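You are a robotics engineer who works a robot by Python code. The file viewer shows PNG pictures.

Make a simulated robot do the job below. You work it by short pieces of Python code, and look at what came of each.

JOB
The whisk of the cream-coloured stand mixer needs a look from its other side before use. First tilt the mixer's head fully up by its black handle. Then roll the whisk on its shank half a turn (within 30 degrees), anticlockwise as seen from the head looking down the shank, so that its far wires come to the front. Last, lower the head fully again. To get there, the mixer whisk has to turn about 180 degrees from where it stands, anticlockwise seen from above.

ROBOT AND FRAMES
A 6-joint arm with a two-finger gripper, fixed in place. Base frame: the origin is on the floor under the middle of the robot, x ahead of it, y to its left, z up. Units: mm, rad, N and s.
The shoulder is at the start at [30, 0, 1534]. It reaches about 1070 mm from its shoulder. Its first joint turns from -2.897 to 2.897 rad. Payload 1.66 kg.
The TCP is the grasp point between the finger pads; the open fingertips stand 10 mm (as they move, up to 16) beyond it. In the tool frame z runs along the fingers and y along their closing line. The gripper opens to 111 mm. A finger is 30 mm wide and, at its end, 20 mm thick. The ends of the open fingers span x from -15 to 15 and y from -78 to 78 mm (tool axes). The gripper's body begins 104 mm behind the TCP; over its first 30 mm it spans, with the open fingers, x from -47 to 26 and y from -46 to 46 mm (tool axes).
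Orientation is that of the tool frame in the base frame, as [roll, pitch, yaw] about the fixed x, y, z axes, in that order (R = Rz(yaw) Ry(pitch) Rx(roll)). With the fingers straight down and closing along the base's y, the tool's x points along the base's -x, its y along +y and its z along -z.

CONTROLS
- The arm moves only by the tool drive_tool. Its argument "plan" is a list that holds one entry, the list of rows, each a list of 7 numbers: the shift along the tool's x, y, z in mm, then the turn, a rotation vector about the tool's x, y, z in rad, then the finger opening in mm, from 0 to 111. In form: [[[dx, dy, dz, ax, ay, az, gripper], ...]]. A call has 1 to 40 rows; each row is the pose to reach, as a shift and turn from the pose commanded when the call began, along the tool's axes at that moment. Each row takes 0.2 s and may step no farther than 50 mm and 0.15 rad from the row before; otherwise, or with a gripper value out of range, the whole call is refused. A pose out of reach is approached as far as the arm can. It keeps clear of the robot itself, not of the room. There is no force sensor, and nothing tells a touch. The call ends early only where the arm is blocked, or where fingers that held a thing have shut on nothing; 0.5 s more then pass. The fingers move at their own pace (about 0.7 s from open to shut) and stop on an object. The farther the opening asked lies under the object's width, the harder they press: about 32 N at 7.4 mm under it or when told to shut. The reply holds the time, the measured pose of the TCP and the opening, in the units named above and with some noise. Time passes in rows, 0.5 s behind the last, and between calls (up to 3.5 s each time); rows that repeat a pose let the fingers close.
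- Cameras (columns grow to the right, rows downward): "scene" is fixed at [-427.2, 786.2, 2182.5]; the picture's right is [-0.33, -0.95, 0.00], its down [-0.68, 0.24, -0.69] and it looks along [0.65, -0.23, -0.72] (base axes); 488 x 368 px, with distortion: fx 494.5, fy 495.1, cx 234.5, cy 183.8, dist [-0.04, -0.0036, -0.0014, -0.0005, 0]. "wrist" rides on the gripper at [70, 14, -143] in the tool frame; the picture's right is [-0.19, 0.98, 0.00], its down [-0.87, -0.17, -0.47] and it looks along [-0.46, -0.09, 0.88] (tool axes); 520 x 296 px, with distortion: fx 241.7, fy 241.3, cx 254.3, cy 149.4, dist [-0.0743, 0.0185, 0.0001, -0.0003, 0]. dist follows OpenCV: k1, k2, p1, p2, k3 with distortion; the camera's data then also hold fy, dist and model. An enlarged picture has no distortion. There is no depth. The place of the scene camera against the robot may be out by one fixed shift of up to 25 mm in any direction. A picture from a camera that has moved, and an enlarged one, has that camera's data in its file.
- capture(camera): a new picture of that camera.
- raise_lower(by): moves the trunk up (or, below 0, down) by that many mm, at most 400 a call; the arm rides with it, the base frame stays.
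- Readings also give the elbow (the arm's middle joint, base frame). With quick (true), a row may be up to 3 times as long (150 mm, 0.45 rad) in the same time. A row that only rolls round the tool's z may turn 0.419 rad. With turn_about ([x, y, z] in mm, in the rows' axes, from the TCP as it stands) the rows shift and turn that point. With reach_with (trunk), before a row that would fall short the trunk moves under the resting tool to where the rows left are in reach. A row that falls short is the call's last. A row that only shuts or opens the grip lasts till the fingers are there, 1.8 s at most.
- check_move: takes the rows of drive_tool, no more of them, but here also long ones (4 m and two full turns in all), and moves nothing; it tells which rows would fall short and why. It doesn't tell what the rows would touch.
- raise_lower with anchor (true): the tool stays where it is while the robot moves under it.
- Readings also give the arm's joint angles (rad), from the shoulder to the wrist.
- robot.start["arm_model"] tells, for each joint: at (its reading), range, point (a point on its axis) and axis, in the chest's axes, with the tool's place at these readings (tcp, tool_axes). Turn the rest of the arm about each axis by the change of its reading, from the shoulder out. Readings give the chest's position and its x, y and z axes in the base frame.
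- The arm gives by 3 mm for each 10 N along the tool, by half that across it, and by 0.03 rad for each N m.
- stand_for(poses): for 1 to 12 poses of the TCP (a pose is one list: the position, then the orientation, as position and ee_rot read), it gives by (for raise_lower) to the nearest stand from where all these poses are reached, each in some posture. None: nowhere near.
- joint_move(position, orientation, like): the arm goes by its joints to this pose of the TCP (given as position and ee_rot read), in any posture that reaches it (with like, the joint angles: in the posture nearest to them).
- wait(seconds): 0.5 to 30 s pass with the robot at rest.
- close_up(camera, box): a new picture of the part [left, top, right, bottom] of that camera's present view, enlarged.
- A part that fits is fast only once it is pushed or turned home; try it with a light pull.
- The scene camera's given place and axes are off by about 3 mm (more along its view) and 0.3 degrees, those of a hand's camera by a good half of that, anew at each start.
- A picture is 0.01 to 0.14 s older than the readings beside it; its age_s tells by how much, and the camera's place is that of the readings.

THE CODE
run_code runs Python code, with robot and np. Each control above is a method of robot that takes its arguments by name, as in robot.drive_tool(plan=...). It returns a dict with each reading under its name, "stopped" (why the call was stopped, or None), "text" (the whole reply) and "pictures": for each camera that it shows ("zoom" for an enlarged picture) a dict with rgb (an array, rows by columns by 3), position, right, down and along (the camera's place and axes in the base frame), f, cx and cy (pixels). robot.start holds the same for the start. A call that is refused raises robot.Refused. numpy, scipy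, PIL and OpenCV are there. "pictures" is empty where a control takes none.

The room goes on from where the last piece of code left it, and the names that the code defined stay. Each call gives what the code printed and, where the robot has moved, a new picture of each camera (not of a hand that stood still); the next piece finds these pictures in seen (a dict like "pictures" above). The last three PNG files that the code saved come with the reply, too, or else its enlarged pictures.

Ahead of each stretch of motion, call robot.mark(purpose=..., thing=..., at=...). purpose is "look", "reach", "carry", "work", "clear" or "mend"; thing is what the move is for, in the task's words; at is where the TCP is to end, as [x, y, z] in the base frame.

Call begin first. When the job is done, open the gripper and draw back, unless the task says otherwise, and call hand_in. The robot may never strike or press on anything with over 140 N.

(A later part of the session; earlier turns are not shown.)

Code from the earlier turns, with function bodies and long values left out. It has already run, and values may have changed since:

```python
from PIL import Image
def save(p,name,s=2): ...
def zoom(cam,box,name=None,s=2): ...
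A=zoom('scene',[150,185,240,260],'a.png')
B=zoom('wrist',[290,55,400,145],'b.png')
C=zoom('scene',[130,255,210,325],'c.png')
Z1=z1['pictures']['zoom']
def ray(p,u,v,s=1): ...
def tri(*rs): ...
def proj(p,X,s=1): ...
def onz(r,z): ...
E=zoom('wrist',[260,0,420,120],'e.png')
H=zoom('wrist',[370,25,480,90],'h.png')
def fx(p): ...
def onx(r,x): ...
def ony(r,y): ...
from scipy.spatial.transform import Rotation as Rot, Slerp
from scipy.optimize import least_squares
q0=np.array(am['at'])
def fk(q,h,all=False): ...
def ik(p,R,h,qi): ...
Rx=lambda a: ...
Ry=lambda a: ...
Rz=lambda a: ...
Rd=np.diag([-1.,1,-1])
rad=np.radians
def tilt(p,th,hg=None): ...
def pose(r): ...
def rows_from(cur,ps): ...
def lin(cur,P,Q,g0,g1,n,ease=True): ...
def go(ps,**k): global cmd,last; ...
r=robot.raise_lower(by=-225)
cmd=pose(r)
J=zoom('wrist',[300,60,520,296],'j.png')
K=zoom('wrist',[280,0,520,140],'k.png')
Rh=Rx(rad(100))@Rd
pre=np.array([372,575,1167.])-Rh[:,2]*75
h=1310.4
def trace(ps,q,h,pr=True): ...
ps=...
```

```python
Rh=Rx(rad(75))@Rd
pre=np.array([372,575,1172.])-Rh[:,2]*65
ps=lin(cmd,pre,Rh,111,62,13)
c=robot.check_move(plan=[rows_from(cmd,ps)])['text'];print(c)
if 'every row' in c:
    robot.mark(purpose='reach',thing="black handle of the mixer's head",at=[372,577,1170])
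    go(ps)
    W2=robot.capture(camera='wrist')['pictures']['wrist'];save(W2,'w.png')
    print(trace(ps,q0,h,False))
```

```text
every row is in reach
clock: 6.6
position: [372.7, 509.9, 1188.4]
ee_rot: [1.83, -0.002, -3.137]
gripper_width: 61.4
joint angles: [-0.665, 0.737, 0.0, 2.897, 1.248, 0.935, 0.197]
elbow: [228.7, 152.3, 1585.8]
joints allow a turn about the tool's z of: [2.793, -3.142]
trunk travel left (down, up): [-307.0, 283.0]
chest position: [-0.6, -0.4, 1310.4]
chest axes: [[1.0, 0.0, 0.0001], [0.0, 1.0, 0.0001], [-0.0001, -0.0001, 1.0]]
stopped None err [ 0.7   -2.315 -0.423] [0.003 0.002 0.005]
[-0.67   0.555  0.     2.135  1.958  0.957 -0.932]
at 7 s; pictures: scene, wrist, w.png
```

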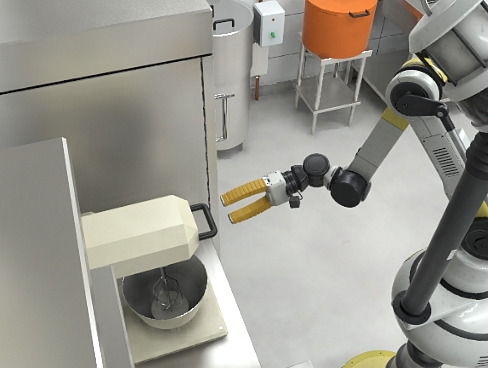

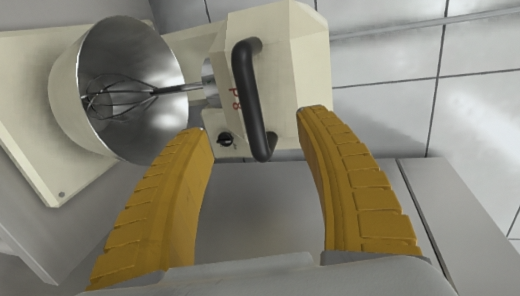

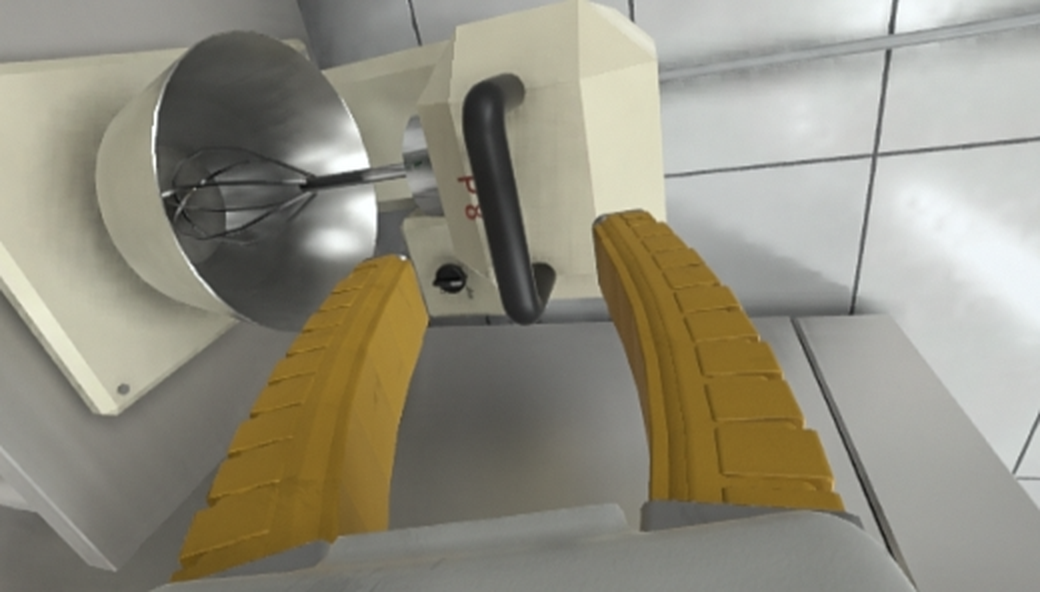

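```python
L=zoom('wrist',[195,0,345,170],'l.png')
M=zoom('wrist',[70,55,230,135],'m.png')
N=zoom('wrist',[170,50,240,115],'n.png')
def fk(q,h,all=False):
    az=-q[0];u=np.array([np.cos(az),np.sin(az),0]);z=np.array([0,0,1.])
    s=np.array([30,0,h]);e=s+374.4*(np.sin(q[1])*u+np.cos(q[1])*z);w0=e+345.6*(np.sin(q[3])*u+np.cos(q[3])*z);w=w0+100*u
    R=Rz(az)@Rx(q[4])@Ry(q[5]-np.pi/2)@Rd@Rz(q[6])
    p=w+249.8*R[:,2]
    return (p,R,[s,e,w0,w]) if all else (p,R)
qn=np.array(last['joint angles']);print(fk(qn,h,True),pose(last))
```

```text
(array([ 371.667,  510.139, 1188.568]), array([[-1.   , -0.   , -0.004],
       [-0.003,  0.255,  0.967],
       [ 0.001,  0.967, -0.255]]), [array([  30. ,    0. , 1310.4]), array([ 228.006,  155.266, 1587.639]), array([ 293.864,  206.908, 1252.325]), array([ 372.556,  268.614, 1252.325])]) (array([ 372.7,  509.9, 1188.4]), array([[-1.   ,  0.001, -0.005],
       [-0.005,  0.256,  0.967],
       [ 0.002,  0.967, -0.256]]))
at 7 s; pictures: l.png, m.png, n.png
```

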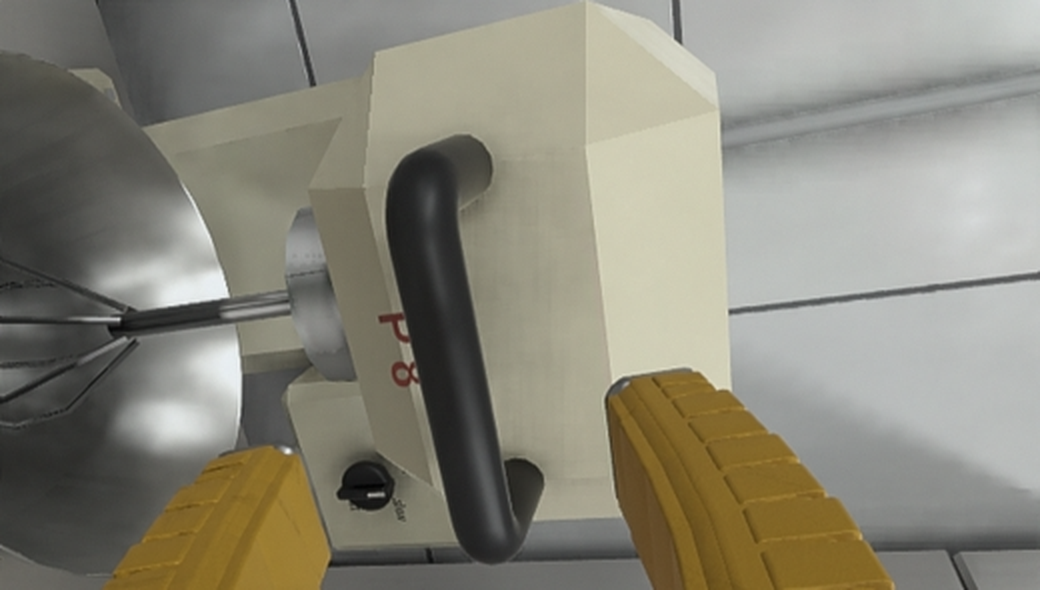

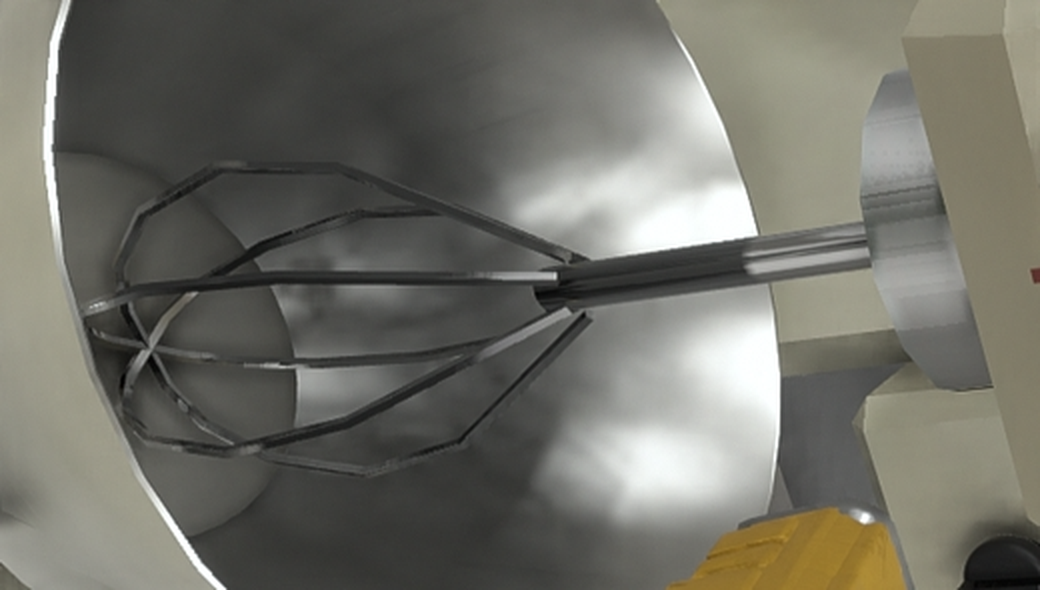

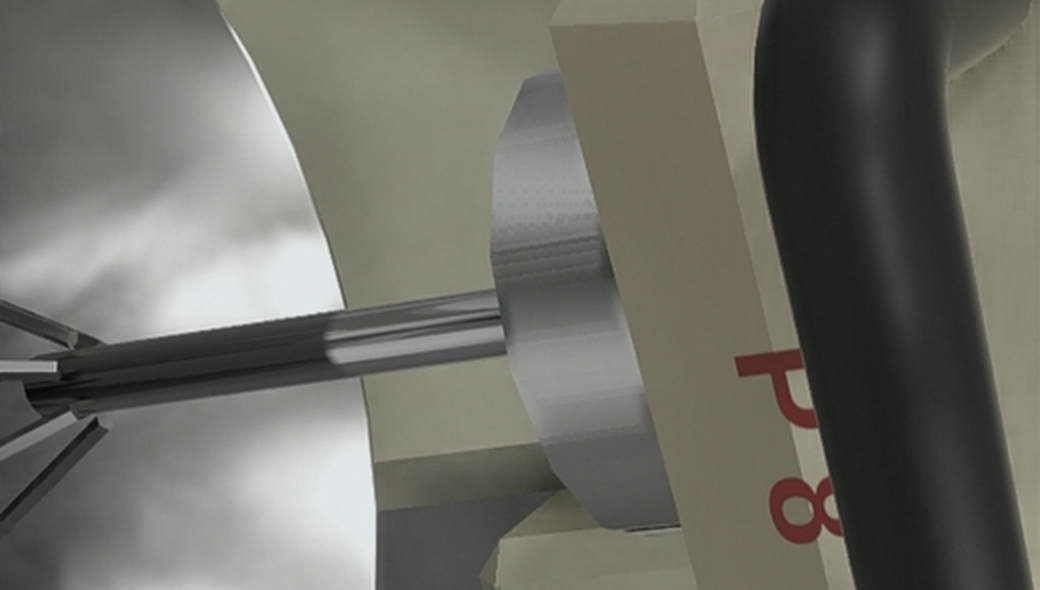

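```python
obs={
'top':[(A,372,384),(B,596,281),(J,760,206),(L,718,108)],
'nose_top':[(A,515,435),(B,461,271),(L,586,147)],
'side_up':[(A,418,574),(B,559,159),(K,525,471),(L,585,1)],
'side_lo':[(A,435,733),(B,499,124),(K,438,420),(L,375,53)],
'nose_lo':[(A,528,594),(B,413,225),(L,364,187)],
'h-':[(A,678,470),(B,318,280),(L,424,185)],
'h+':[(A,585,210),(B,335,497),(L,490,535)],
'wtip':[(C,490,537),(B,426,142),(M,150,347),(K,299,393)],
'b1':[(Z1,730.5,582.5),(E,293,258),(K,119,260)],
'b2':[(E,322,539),(K,143,552),(W2,123,388)],
'b3':[(E,823,148),(K,703,143)],
'coltop':[(K,978,264),(H,580,232)],
}
def isscene(p): return p['position'][2]>2000
def corr(p,x):
    q=dict(p);Rc=np.c_[p['right'],p['down'],p['along']]
    v=x[:6] if isscene(p) else x[6:12]
    R2=Rc@Rot.from_rotvec(v[3:]).as_matrix()
    q['position']=p['position']+Rc@v[:3];q['right'],q['down'],q['along']=R2.T
    return q
def BA():
    global cal,PT
    ks=list(obs)
    X0=np.array([tri(*[ray(p,u,v,2) for p,u,v in obs[k]])[0] for k in ks])
    def f(x):
        X=x[12:].reshape(-1,3);r=[]
        for k,Xk in zip(ks,X):
            for p,u,v in obs[k]:
                o,d=ray(corr(p,x),u,v,2);e=Xk-o;r+=list((e-d*(e@d))/(2 if k[0]=='h' else 0.8))
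        return np.r_[r,x[:3]/14,x[3:6]/0.005,x[6:9]/2,x[9:12]/0.003]
    s=least_squares(f,np.r_[np.zeros(12),X0.ravel()],x_scale='jac')
    cal=s.x[:12];PT=dict(zip(ks,s.x[12:].reshape(-1,3)));print(cal,s.cost)
    for k in ks: print(k,PT[k])
BA()
cc=lambda p:corr(p,cal)
```

```text
[ 8.213 13.741 -1.422  0.003 -0.001  0.003  0.484 -0.224  0.794 -0.002
  0.003  0.   ] 11.586224740968552
top [ 322.101  652.022 1239.883]
nose_top [ 322.437  617.272 1205.127]
side_up [ 287.976  652.117 1205.089]
side_lo [ 288.065  652.88  1139.   ]
nose_lo [ 322.151  617.981 1139.155]
h- [ 323.427  573.793 1172.502]
h+ [ 417.971  572.526 1171.836]
wtip [373.674 716.195 803.817]
b1 [253.628 588.311 794.123]
b2 [493.196 588.563 790.758]
b3 [252.755 993.606 798.018]
coltop [ 282.849  916.716 1081.499]
at 7 s; pictures: none, as the robot has not moved
```

```python
bar=np.array([372,573,1172.])
cmd=pose(last)
gp=bar+Rh[:,2]*6
ps=lin(cmd,gp,Rh,62,48,5)+[(gp,Rh,0)]
c=robot.check_move(plan=[rows_from(cmd,ps)])['text'];print(c)
if 'every row' in c:
    robot.mark(purpose='reach',thing="black handle of the mixer's head",at=[float(v) for v in gp])
    go(ps)
    A1=zoom('scene',[150,185,240,260],'a.png');L1=zoom('wrist',[170,60,350,220],'l.png')
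```

```text
every row is in reach
clock: 8.9
position: [371.2, 586.3, 1167.4]
ee_rot: [1.831, 0.004, 3.141]
gripper_width: 4.1
joint angles: [-0.789, 0.834, 0.0, 2.831, 1.211, 0.813, 0.25]
elbow: [226.2, 197.9, 1561.4]
joints allow a turn about the tool's z of: [2.618, -3.142]
trunk travel left (down, up): [-307.0, 283.0]
chest position: [0.3, 1.4, 1309.1]
chest axes: [[1.0, 0.0, -0.0005], [0.0, 1.0, -0.0014], [0.0005, 0.0014, 1.0]]
stopped None err [-0.8    7.504 -3.047] [ 0.002 -0.004 -0.001]
at 9 s; pictures: scene, wrist, a.png, l.png
```

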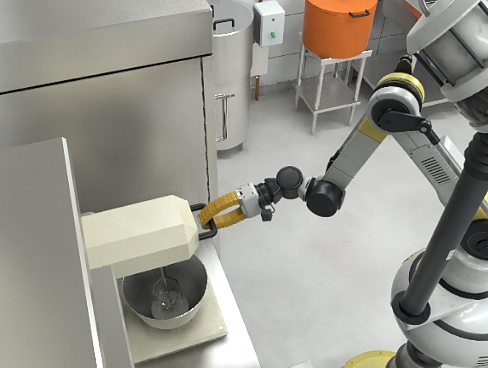

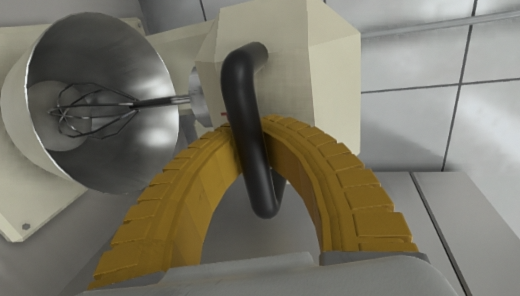

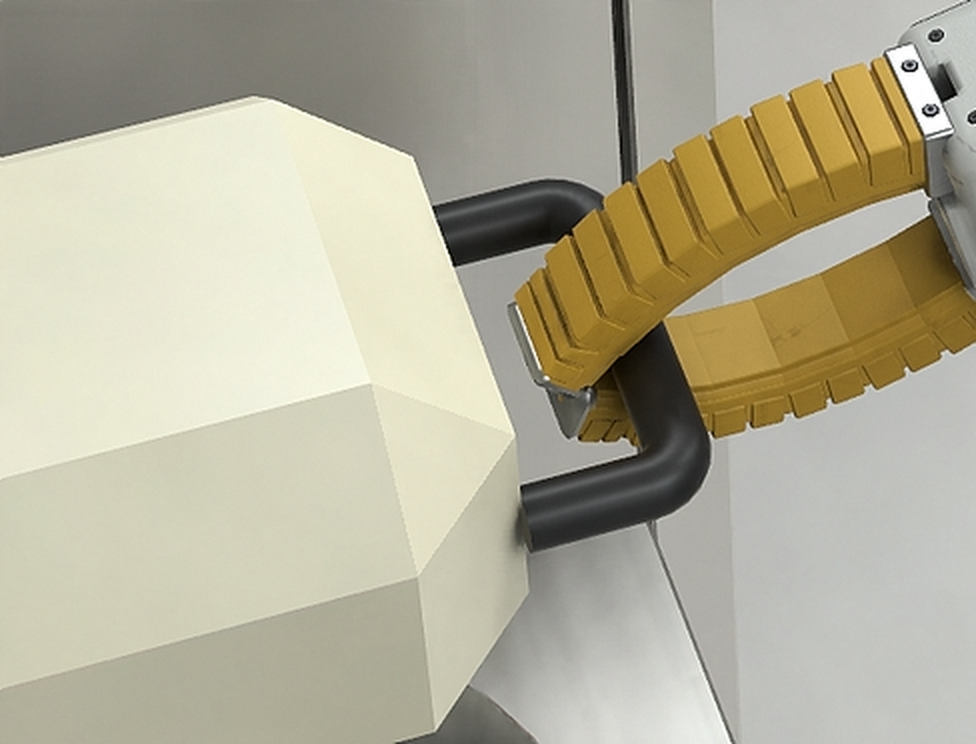

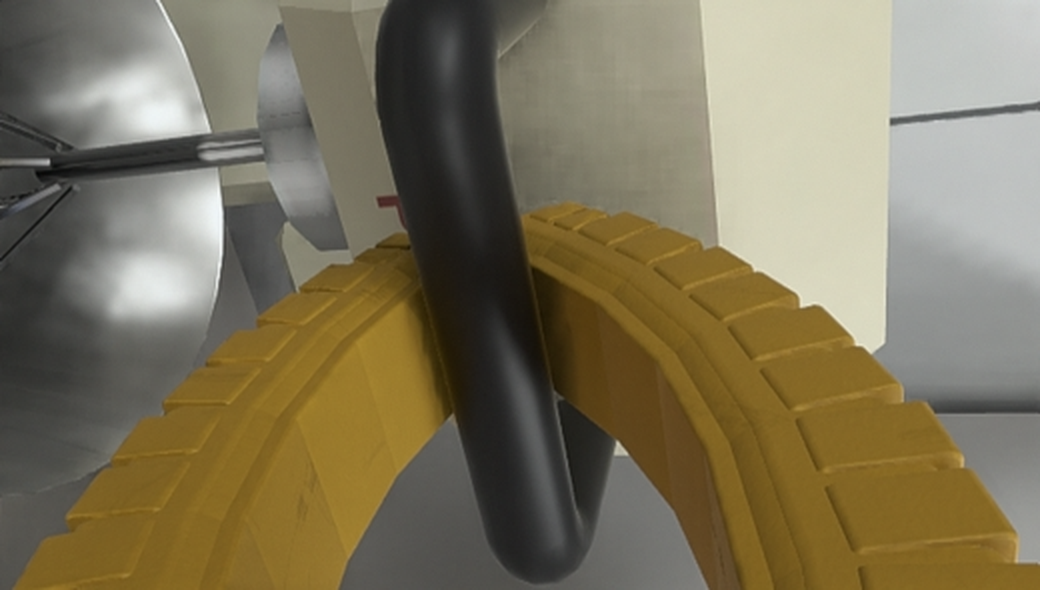

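```python
hinge=np.array([372,957,1120.])
def hpose(th,off=16):
    R=Rx(rad(75)-0.42*th)@Rd
    return (tilt(bar,th)+R[:,2]*off,R,0)
full=[hpose(rad(t)) for t in np.arange(2,71,2)]
print(robot.check_move(plan=[rows_from(cmd,full)])['text'])
ps=[hpose(rad(t)) for t in (0.7,2,4,6.5,9,11.5,14,16,17.3,18)]
robot.mark(purpose='work',thing="mixer's head, tilted up by its black handle",at=[float(v) for v in ps[-1][0]])
go(ps)
A2=zoom('scene',[100,130,240,280],'a.png');W3=robot.capture(camera='wrist')['pictures']['wrist'];save(W3,'w.png')
```

```text
would fall short: row 32, 33, 34, 35 (row 32: the arm is stretched; short by 7.0 mm and 0.0 rad; the last pose is in reach with the trunk moved by 150.0 mm; with reach_with the robot looks for a place from which the rows are in reach)
clock: 11.2
position: [371.6, 626.2, 1279.5]
ee_rot: [1.956, 0.001, 3.137]
gripper_width: 5.0
joint angles: [-0.859, 0.536, 0.0, 2.419, 1.014, 0.789, 0.41]
elbow: [155.8, 142.0, 1632.7]
joints allow a turn about the tool's z of: [2.443, -3.316]
trunk travel left (down, up): [-307.0, 283.0]
chest position: [1.9, 0.2, 1309.2]
chest axes: [[1.0, 0.0, -0.0008], [0.0, 1.0, -0.0008], [0.0008, 0.0008, 1.0]]
stopped None err [-0.4    3.561 -2.479] [ 0.009 -0.001 -0.005]
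at 11 s; pictures: scene, wrist, a.png, w.png
```

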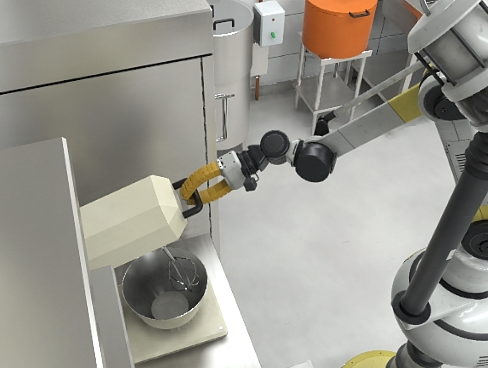

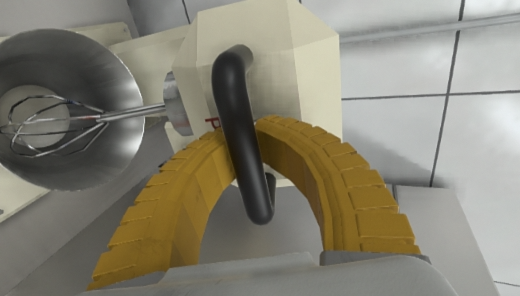

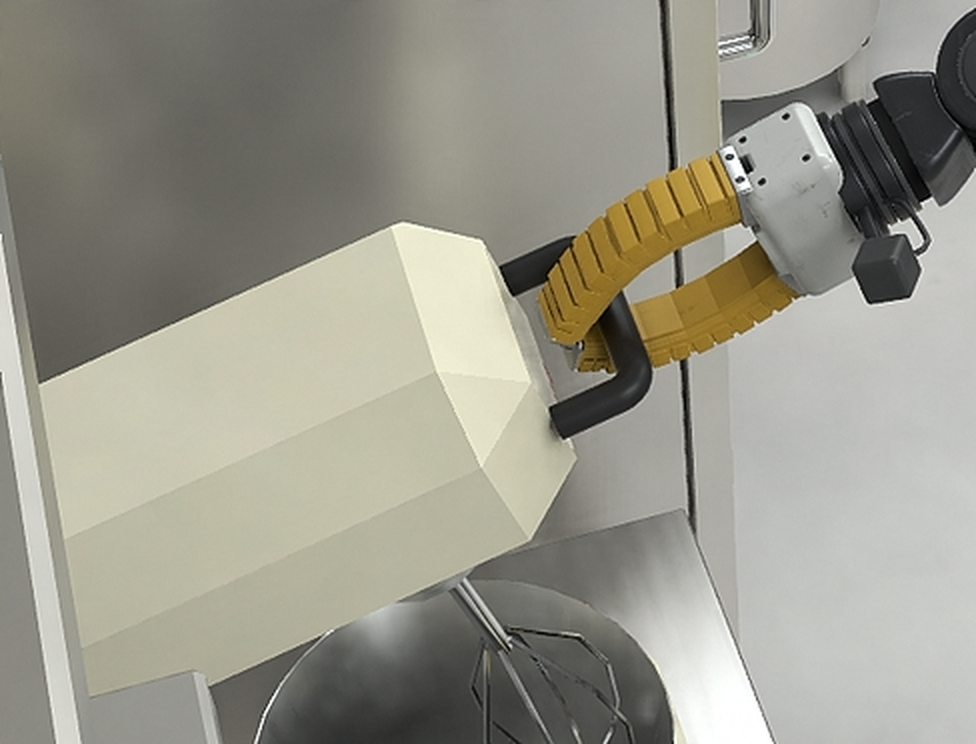

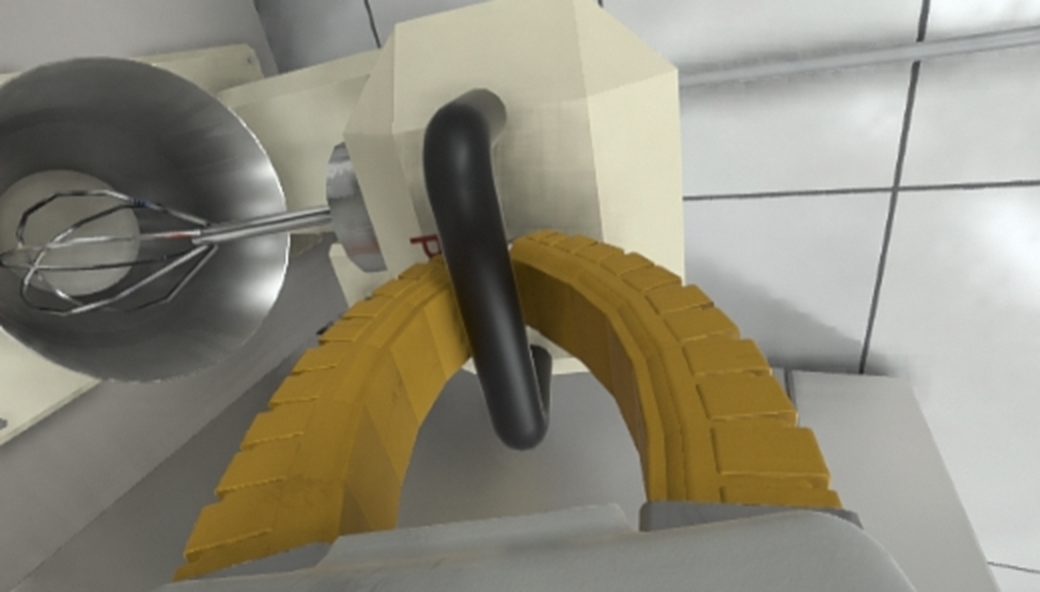

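```python
hobs=[{'top':[(A2,439,371),(W3,678,70)],'nose_top':[(A2,530,382),(W3,586,96)],'side_up':[(A2,482,467)],'side_lo':[(A2,529,540),(W3,396,25)],'nose_lo':[(A2,576,457),(W3,393,133)]}]
def fith():
    def f(x):
        r=[];hg=np.array([372,x[0],x[1]])
        for th,ob in zip(x[2:],hobs):
            for k,l in ob.items():
                X=tilt(PT[k],th,hg)
                for p,u,v in l:
                    o,d=ray(cc(p),u,v,2);e=X-o;r+=list(e-d*(e@d))
        return np.array(r)
    s=least_squares(f,[957,1120]+[0.5]*len(hobs),x_scale='jac');print(s.x[:2],np.degrees(s.x[2:]),np.sqrt(np.mean(s.fun**2)),np.sqrt(np.diag(np.linalg.inv(s.jac.T@s.jac))));return s.x
fith()
for k,l in hobs[0].items():
    p,u,v=l[0];print(k,onx(ray(cc(p),u,v,2),PT[k][0]),tilt(PT[k],rad(18)))
```

```text
[ 997.755 1104.311] [15.586] 0.3280323730450108 [12.588  4.976  0.01 ]
top [ 322.101  700.353 1327.16 ] [ 322.101  703.994 1328.259]
nose_top [ 322.437  659.105 1303.515] [ 322.437  660.205 1305.943]
side_up [ 287.976  691.861 1293.435] [ 287.976  693.333 1295.139]
side_lo [ 288.065  674.927 1230.873] [ 288.065  673.636 1232.049]
nose_lo [ 322.151  641.326 1241.11 ] [ 322.151  640.493 1242.98 ]
at 11 s; pictures: none, as the robot has not moved
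```

```python
hinge=np.array([372,996,1105.])
def hpose(th,off=19):
    R=Rx(rad(75)-0.45*th)@Rd
    return (tilt(bar,th)+R[:,2]*off,R,0)
print(hpose(rad(15.7))[0],cmd[0])
full=[hpose(rad(t)) for t in np.arange(18,71,2)]
print(robot.check_move(plan=[rows_from(cmd,full)])['text'])
ps=[hpose(rad(t)) for t in (17,19,21.5,24,26.5,29,31,32.7,34,35)]
robot.mark(purpose='work',thing="mixer's head, tilted up by its black handle",at=[float(v) for v in ps[-1][0]])
go(ps)
A3=zoom('scene',[70,120,220,280],'a.png');W4=robot.capture(camera='wrist')['pictures']['wrist'];save(W4,'w.png')
```

```text
[ 372.     624.52  1276.827] [ 372.     622.639 1281.979]
would fall short: row 21, 22, 23, 24, 25, 26, 27 (row 21: the arm is stretched; short by 6.0 mm and 0.0 rad; no clear posture reaches the last pose from here; with reach_with the robot looks for a place from which the rows are in reach)
clock: 13.5
position: [371.9, 705.6, 1387.2]
ee_rot: [2.096, 0.001, 3.138]
gripper_width: 5.0
joint angles: [-0.963, 0.483, 0.0, 1.948, 0.773, 0.777, 0.627]
elbow: [128.8, 140.2, 1639.2]
joints allow a turn about the tool's z of: [2.269, -3.665]
trunk travel left (down, up): [-307.0, 283.0]
chest position: [2.0, 0.1, 1309.2]
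chest axes: [[1.0, 0.0, -0.0009], [0.0, 1.0, -0.0007], [0.0009, 0.0007, 1.0]]
stopped None err [-0.1    1.343 -5.591] [ 0.011 -0.001 -0.004]
at 14 s; pictures: scene, wrist, a.png, w.png
```

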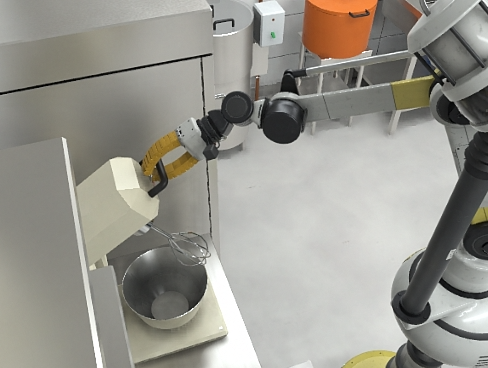

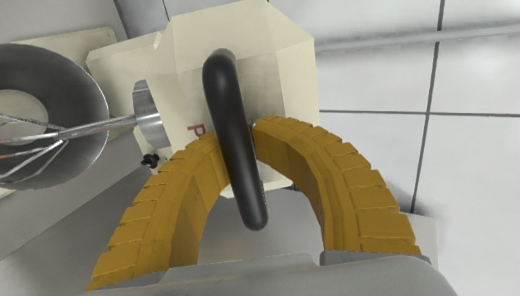

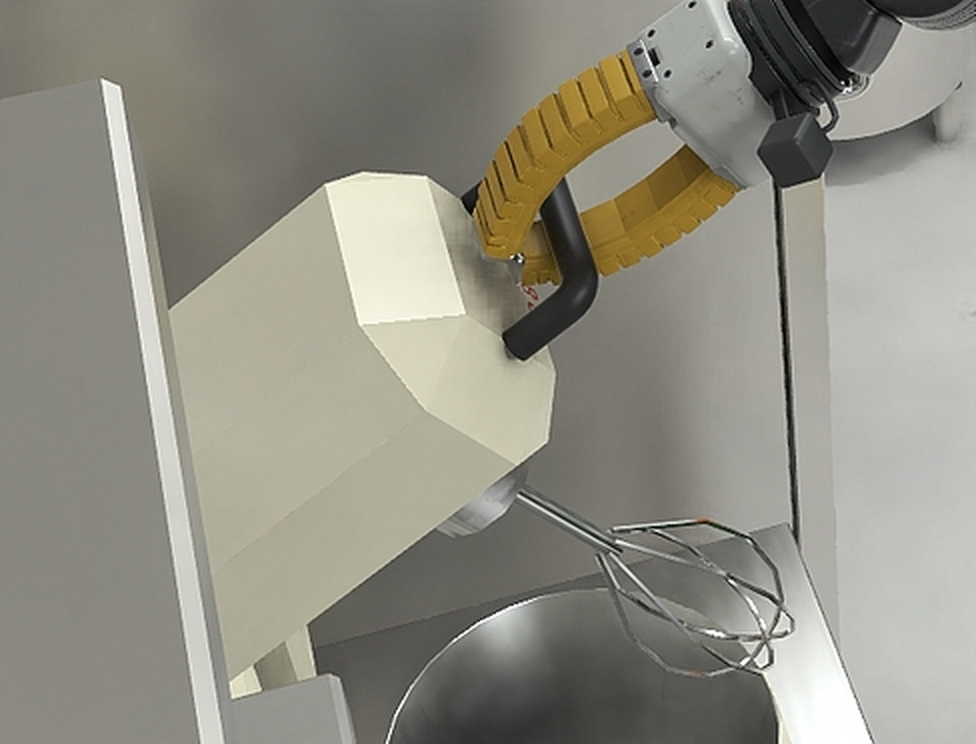

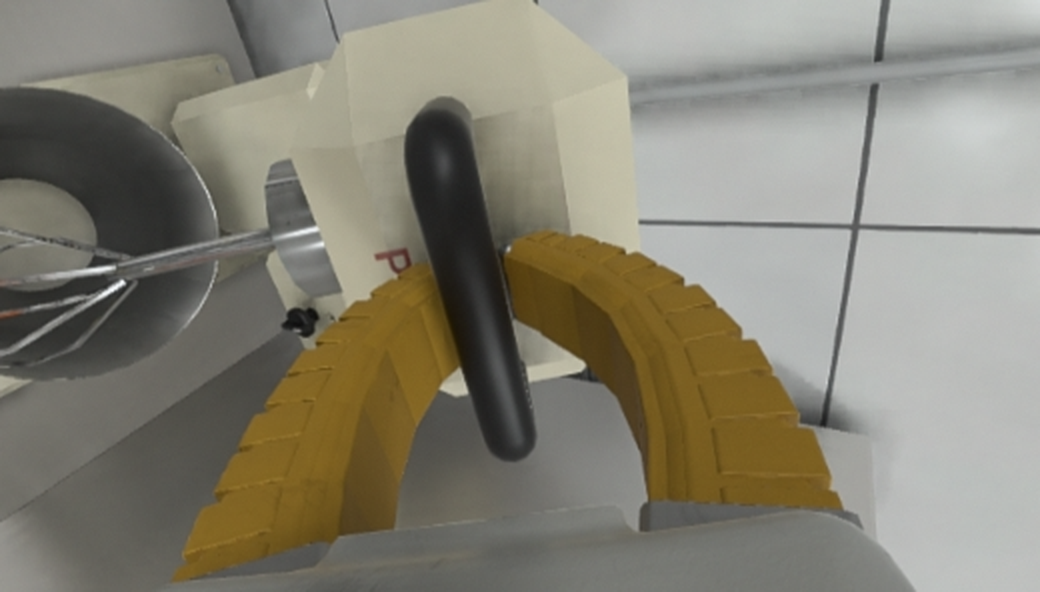

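```python
hobs.append({'top':[(A3,360,324),(W4,627,77)],'nose_top':[(A3,466,315),(W4,552,103)],'side_up':[(A3,426,410)],'side_lo':[(A3,514,465),(W4,344,34)],'nose_lo':[(W4,352,143)]})
x=fith();hg=np.array([372,x[0],x[1]])
p,R=pose(last);print('bar in tool',R.T@(tilt(bar,x[-1],hg)-p),'err tool',R.T@(p-cmd[0]))
```

```text
[ 996.485 1103.17 ] [15.613 33.551] 0.4631101722809399 [4.877 2.796 0.004 0.009]
bar in tool [ -0.194  -5.645 -24.47 ] err tool [ 0.11  -4.165  3.965]
at 14 s; pictures: none, as the robot has not moved
```

```python
hinge=np.array([372,996.5,1103.5])
def lift(a,b,off=17,n=3):
    ps=[hpose(rad(t),off) for t in np.linspace(a,b,n+1)[1:]]
    robot.mark(purpose='work',thing="mixer's head, tilted up by its black handle",at=[float(v) for v in ps[-1][0]])
    r=go(ps);p,R=pose(r);e=R.T@(p-cmd[0]);print('err tool',e);return e
e=lift(35,39.5)
A4=zoom('scene',[70,120,220,280],'a.png');W5=robot.capture(camera='wrist')['pictures']['wrist'];save(W5,'w.png')
```

```text
clock: 14.6
position: [372.5, 730.4, 1411.1]
ee_rot: [2.133, -0.001, 3.137]
gripper_width: 4.6
joint angles: [-0.99, 0.52, 0.0, 1.829, 0.714, 0.784, 0.686]
elbow: [130.9, 153.8, 1635.9]
joints allow a turn about the tool's z of: [2.269, -3.665]
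trunk travel left (down, up): [-307.0, 283.0]
chest position: [2.2, 0.1, 1309.2]
chest axes: [[1.0, 0.0, -0.0011], [0.0, 1.0, -0.0007], [0.0011, 0.0007, 1.0]]
stopped None err [ 0.5    2.818 -5.433] [ 0.01   0.001 -0.005]
err tool [-0.492 -3.093  5.282]
at 15 s; pictures: scene, wrist, a.png, w.png
```

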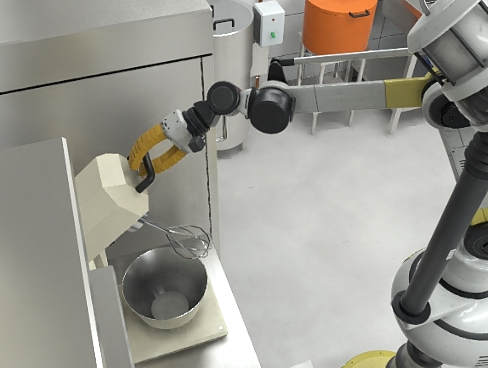

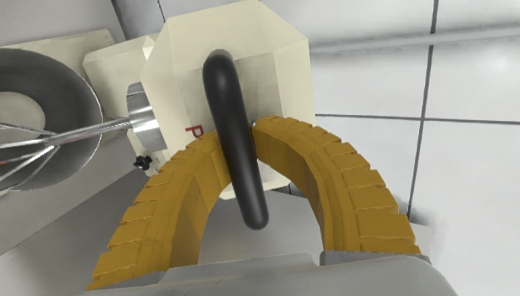

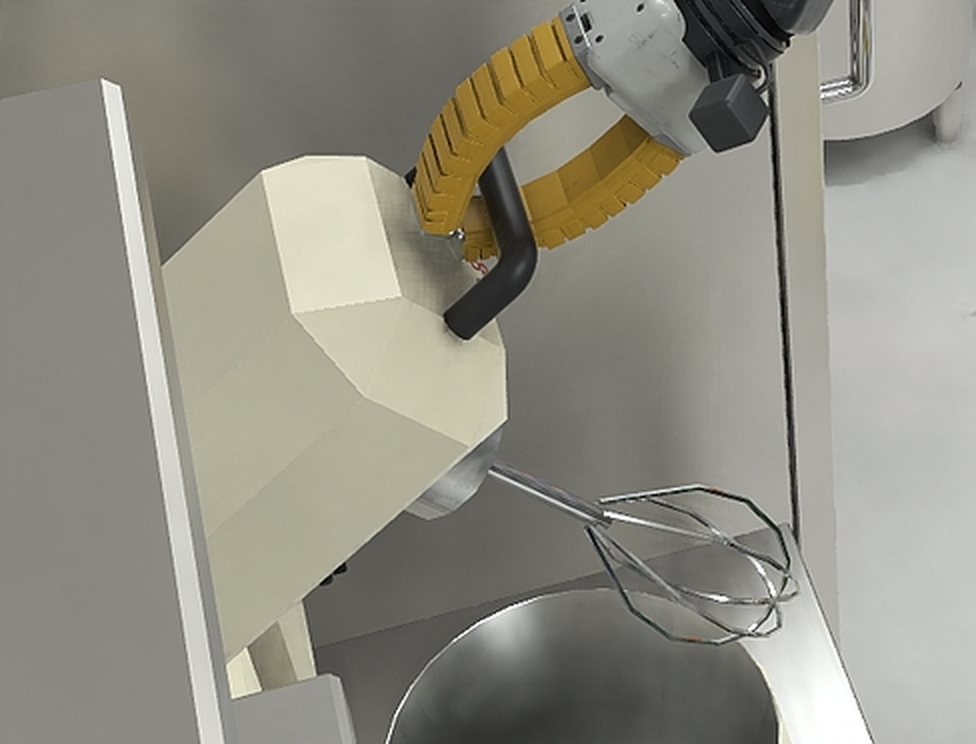

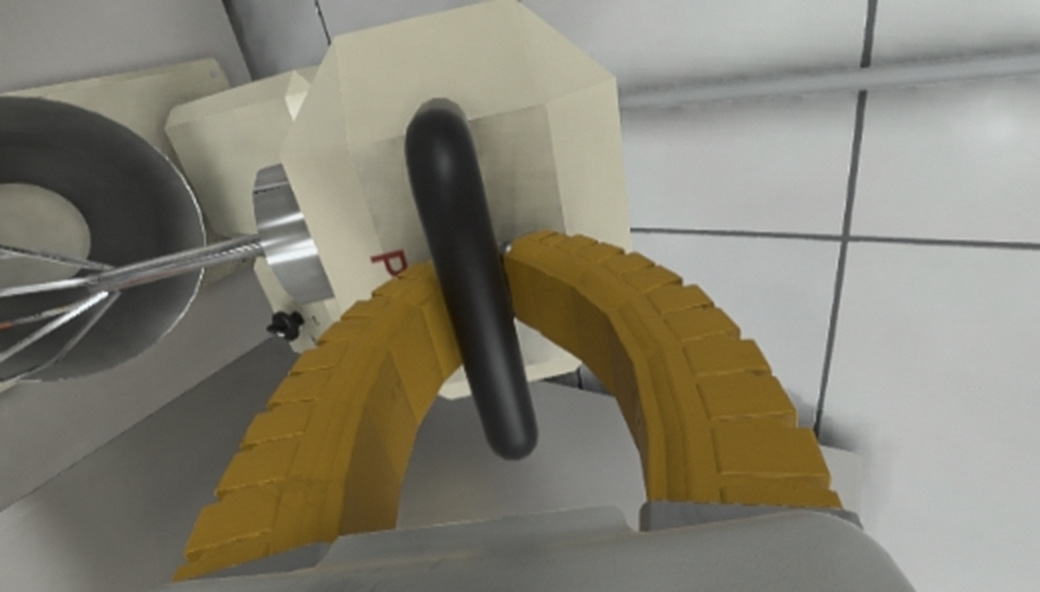

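```python
a=39.5
while a<55:
    b=a+4.2
    e=lift(a,b,off=19);a=b;print('==',a)
    if e[1]<-6.5 or np.linalg.norm(e)>9 or last['gripper_width']>8 or last['stopped']: break
A5=zoom('scene',[60,110,220,280],'a.png');W6=robot.capture(camera='wrist')['pictures']['wrist'];save(W6,'w.png')
```

```text
clock: 15.6
position: [370.9, 757.5, 1430.5]
ee_rot: [2.165, -0.002, 3.138]
gripper_width: 5.5
joint angles: [-1.016, 0.576, 0.0, 1.724, 0.66, 0.787, 0.738]
elbow: [135.7, 172.9, 1622.2]
joints allow a turn about the tool's z of: [2.269, -3.665]
trunk travel left (down, up): [-307.0, 283.0]
chest position: [1.8, 0.1, 1309.2]
chest axes: [[1.0, 0.0, -0.0007], [0.0, 1.0, -0.0007], [0.0007, 0.0007, 1.0]]
stopped None err [-1.1    4.224 -4.305] [ 0.011  0.002 -0.004]
err tool [ 1.107 -1.207  5.908]
== 43.7
clock: 16.6
position: [370.5, 783.0, 1448.2]
ee_rot: [2.201, -0.003, 3.137]
gripper_width: 5.5
joint angles: [-1.04, 0.653, 0.0, 1.604, 0.606, 0.798, 0.792]
elbow: [144.3, 193.7, 1608.8]
joints allow a turn about the tool's z of: [2.094, -3.665]
trunk travel left (down, up): [-307.0, 283.0]
chest position: [1.9, 0.1, 1309.2]
chest axes: [[1.0, 0.0, -0.0008], [0.0, 1.0, -0.0007], [0.0008, 0.0007, 1.0]]
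stopped None err [-1.5    4.338 -4.135] [ 0.008  0.003 -0.005]
err tool [ 1.507 -0.792  5.938]
== 47.900000000000006
clock: 17.7
position: [371.4, 808.9, 1455.9]
ee_rot: [2.186, -0.003, 3.138]
gripper_width: 0.1
joint angles: [-1.058, 0.716, 0.0, 1.543, 0.604, 0.777, 0.803]
elbow: [150.7, 214.9, 1592.6]
joints allow a turn about the tool's z of: [2.094, -3.84]
trunk travel left (down, up): [-307.0, 283.0]
chest position: [1.2, 1.2, 1308.8]
chest axes: [[1.0, 0.0, -0.0015], [0.0, 1.0, -0.0014], [0.0015, 0.0014, 1.0]]
stopped None err [ -0.6     3.617 -12.042] [ 0.056  0.003 -0.004]
err tool [ 0.577 -7.75   9.903]
== 52.10000000000001
at 18 s; pictures: scene, wrist, a.png, w.png
```

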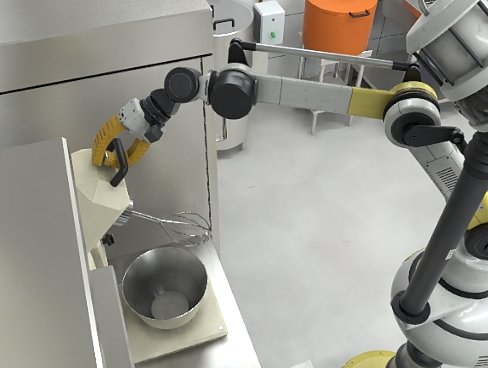

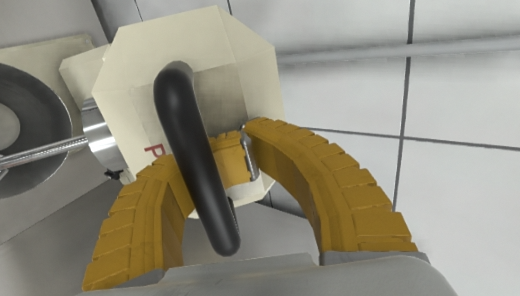

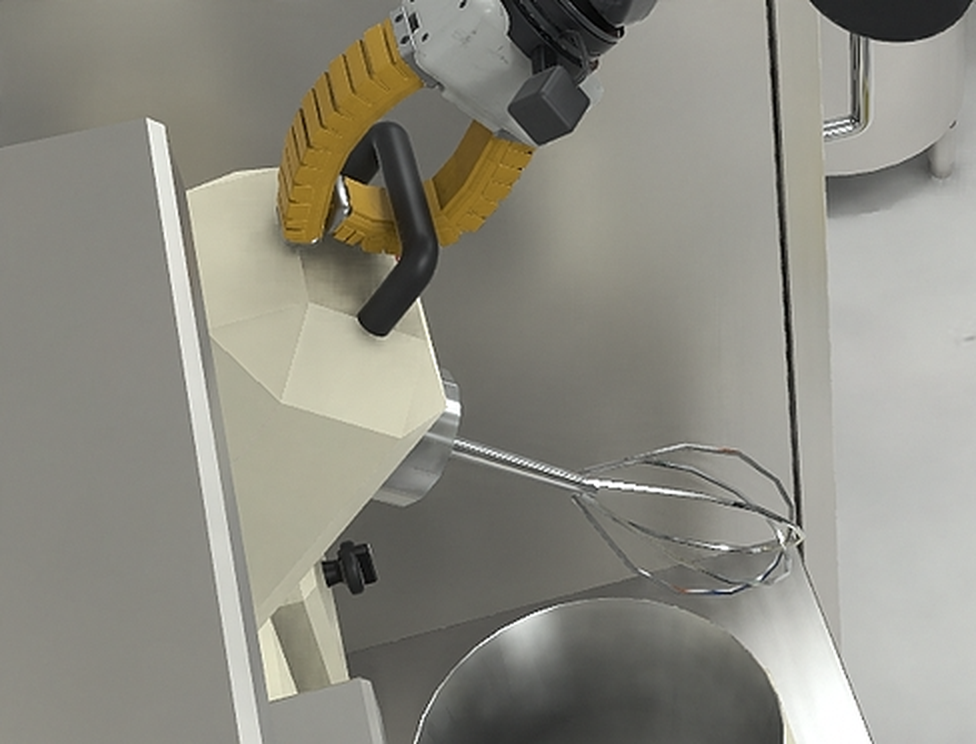

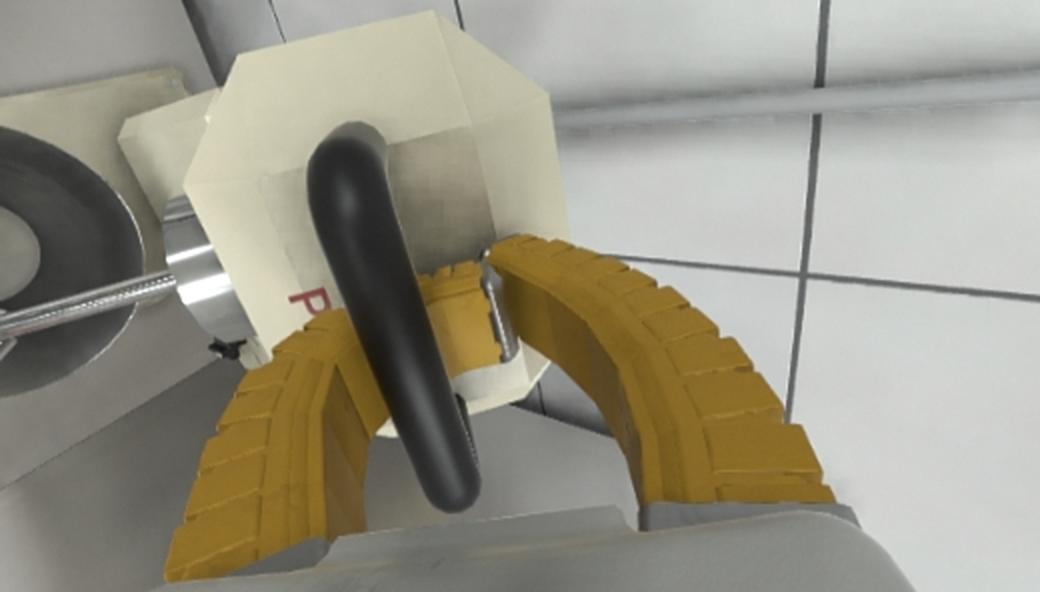

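```python
hobs.append({'top':[(A4,294,315),(W5,616,78)],'nose_top':[(A4,399,296),(W5,546,104)],'side_up':[(A4,363,396)],'side_lo':[(A4,469,446),(W5,334,37)]})
hobs.append({'top':[(A5,210,331),(W6,549,96)],'nose_top':[(A5,309,303),(W6,469,127)],'side_up':[(A5,282,400),(W6,434,11)],'side_lo':[(A5,401,437),(W6,239,54)],'nose_lo':[(W6,258,174)]})
x=fith();hg=np.array([372,x[0],x[1]])
p,R=pose(last);print('bar in tool',R.T@(tilt(bar,x[-1],hg)-p),'err tool',R.T@(p-cmd[0]))
A6=zoom('scene',[65,120,165,200],'a.png')
```

```text
[ 992.734 1104.473] [15.782 33.901 38.83  47.675] 0.5828502481881244 [2.48  1.741 0.003 0.005 0.006 0.007]
bar in tool [ -0.762 -24.632 -42.423] err tool [ 0.577 -7.75   9.903]
at 18 s; pictures: a.png
```

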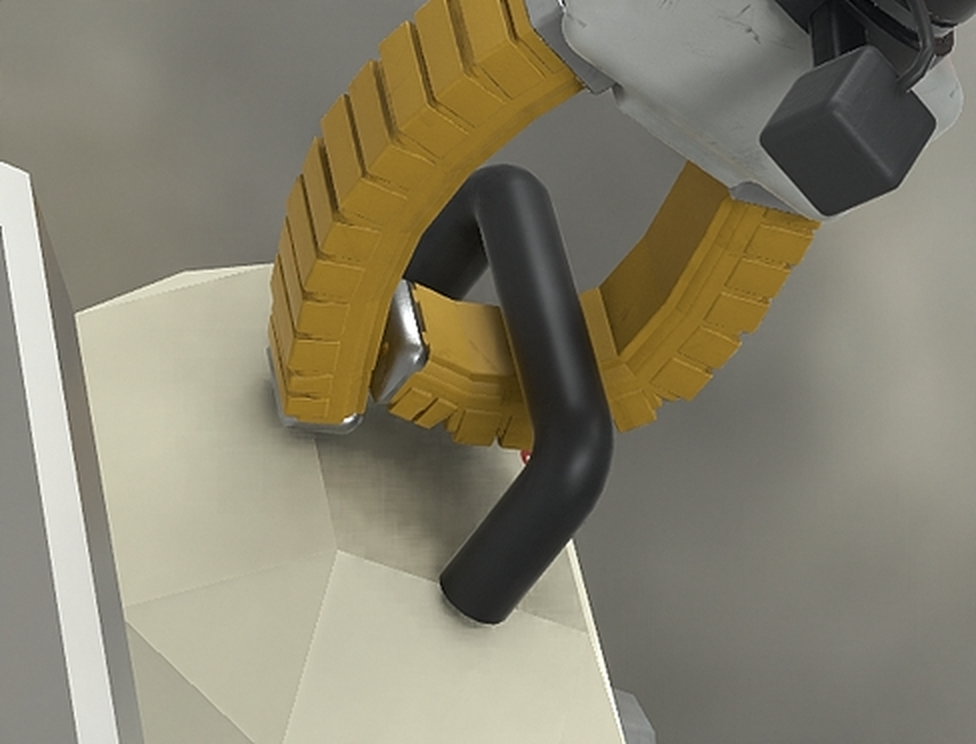

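```python
hinge=hg.copy();TH=x[-1]
wob=[(C,-2,[(402,234),(316,338),(314,408),(352,470),(415,519)]),(C,-1,[(408,263),(346,455),(347,541),(385,583),(432,583)]),
(C,1,[(456,245),(590,385),(620,460),(605,518),(565,546)]),(C,2,[(452,224),(556,267),(582,333),(575,410),(545,475)]),
(M,0,[(575,258),(338,168),(222,167),(140,212),(120,282)]),(M,3,[(590,318),(463,440),(368,472),(265,457),(190,412)]),(M,2,[(570,312),(350,420),(238,451),(145,440),(124,398)])]
def wpt(w,k,i,dphi=0):
    a=w[2]+k*np.pi/3+dphi;return np.array([w[0]+w[3+i]*np.cos(a),w[1]+w[3+i]*np.sin(a),w[8+i]])
def f(w):
    r=[]
    for p,k,l in wob:
        for i,(u,v) in enumerate(l):
            o,d=ray(cc(p),u,v,2);e=wpt(w,k,i)-o;r+=list(e-d*(e@d))
    return np.array(r)
s=least_squares(f,[373,716,rad(175),8,40,48,40,25,950,880,850,820,808],loss='soft_l1');WM=s.x
print(WM,np.degrees(WM[2]),np.sqrt(np.mean(s.fun**2)))
from PIL import ImageDraw
def overlay(p,th,dphi,name):
    im=Image.fromarray(p['rgb']);im=im.resize((im.width*2,im.height*2),Image.LANCZOS);dr=ImageDraw.Draw(im)
    cols=['red','lime','blue','yellow','cyan','magenta']
    for k in range(6):
        for i in range(5):
            u,v=proj(cc(p),tilt(wpt(WM,k,i,dphi),th),2);dr.ellipse([u-3,v-3,u+3,v+3],outline=cols[k])
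    for k in ('top','nose_top','side_up','side_lo','nose_lo','wtip','h-','h+'):
        u,v=proj(cc(p),tilt(PT[k],th),2);dr.ellipse([u-3,v-3,u+3,v+3],outline='orange')
    im.save(name)
A7=zoom('scene',[115,185,225,265]);overlay(A7,TH,0,'a.png')
```

```text
[373.614 716.899   3.137   8.094  39.875  45.574  38.053  21.756 961.059
 900.582 861.611 826.088 805.843] 179.73233988755734 0.6378112935473245
at 18 s; pictures: a.png
```

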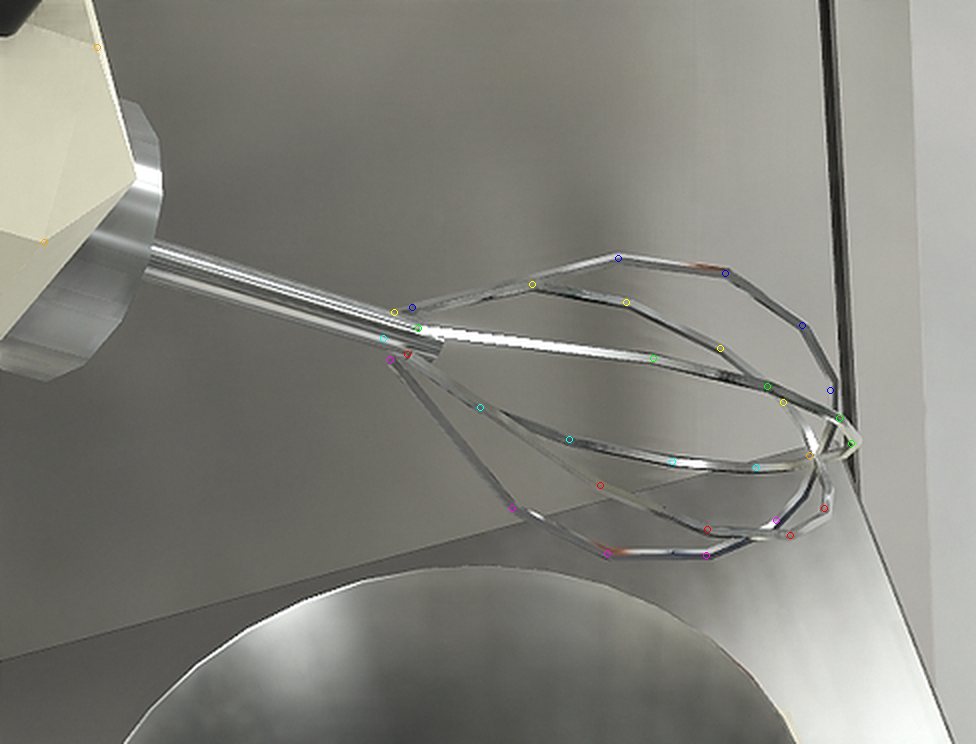

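```python
barU=tilt(bar,TH);Ru=Rx(rad(90-38.5))@Rd;print(barU)
rel=barU+Ru@np.array([0,3,20.])
ps=lin(cmd,rel,Ru,0,0,3)+lin((rel,Ru),barU+Ru@np.array([0,2,8.]),Ru,14,50,3,False)
robot.mark(purpose='clear',thing="black handle of the mixer's head",at=[float(v) for v in ps[-1][0]])
go(ps)
A8=zoom('scene',[60,110,220,280]);overlay(A8,TH,0,'a.png')
```

```text
[ 372.     760.037 1460.266]
clock: 18.8
position: [369.3, 795.6, 1450.1]
ee_rot: [2.193, -0.004, -3.14]
gripper_width: 0.1
joint angles: [-1.049, 0.686, 0.0, 1.578, 0.609, 0.791, 0.791]
elbow: [147.4, 205.0, 1601.0]
joints allow a turn about the tool's z of: [2.094, -3.665]
trunk travel left (down, up): [-307.0, 283.0]
chest position: [1.7, 2.2, 1309.5]
chest axes: [[1.0, -0.0001, -0.0004], [0.0001, 1.0, -0.0012], [0.0004, 0.0012, 1.0]]
stopped in row 3: the held thing left the tool; the commanded pose is now the measured one
stopped stopped in row 3: the held thing left the tool; the commanded pose is now the measured one err [-2.7   28.057 -6.751] [0.05  0.004 0.001]
at 19 s; pictures: scene, wrist, a.png
```

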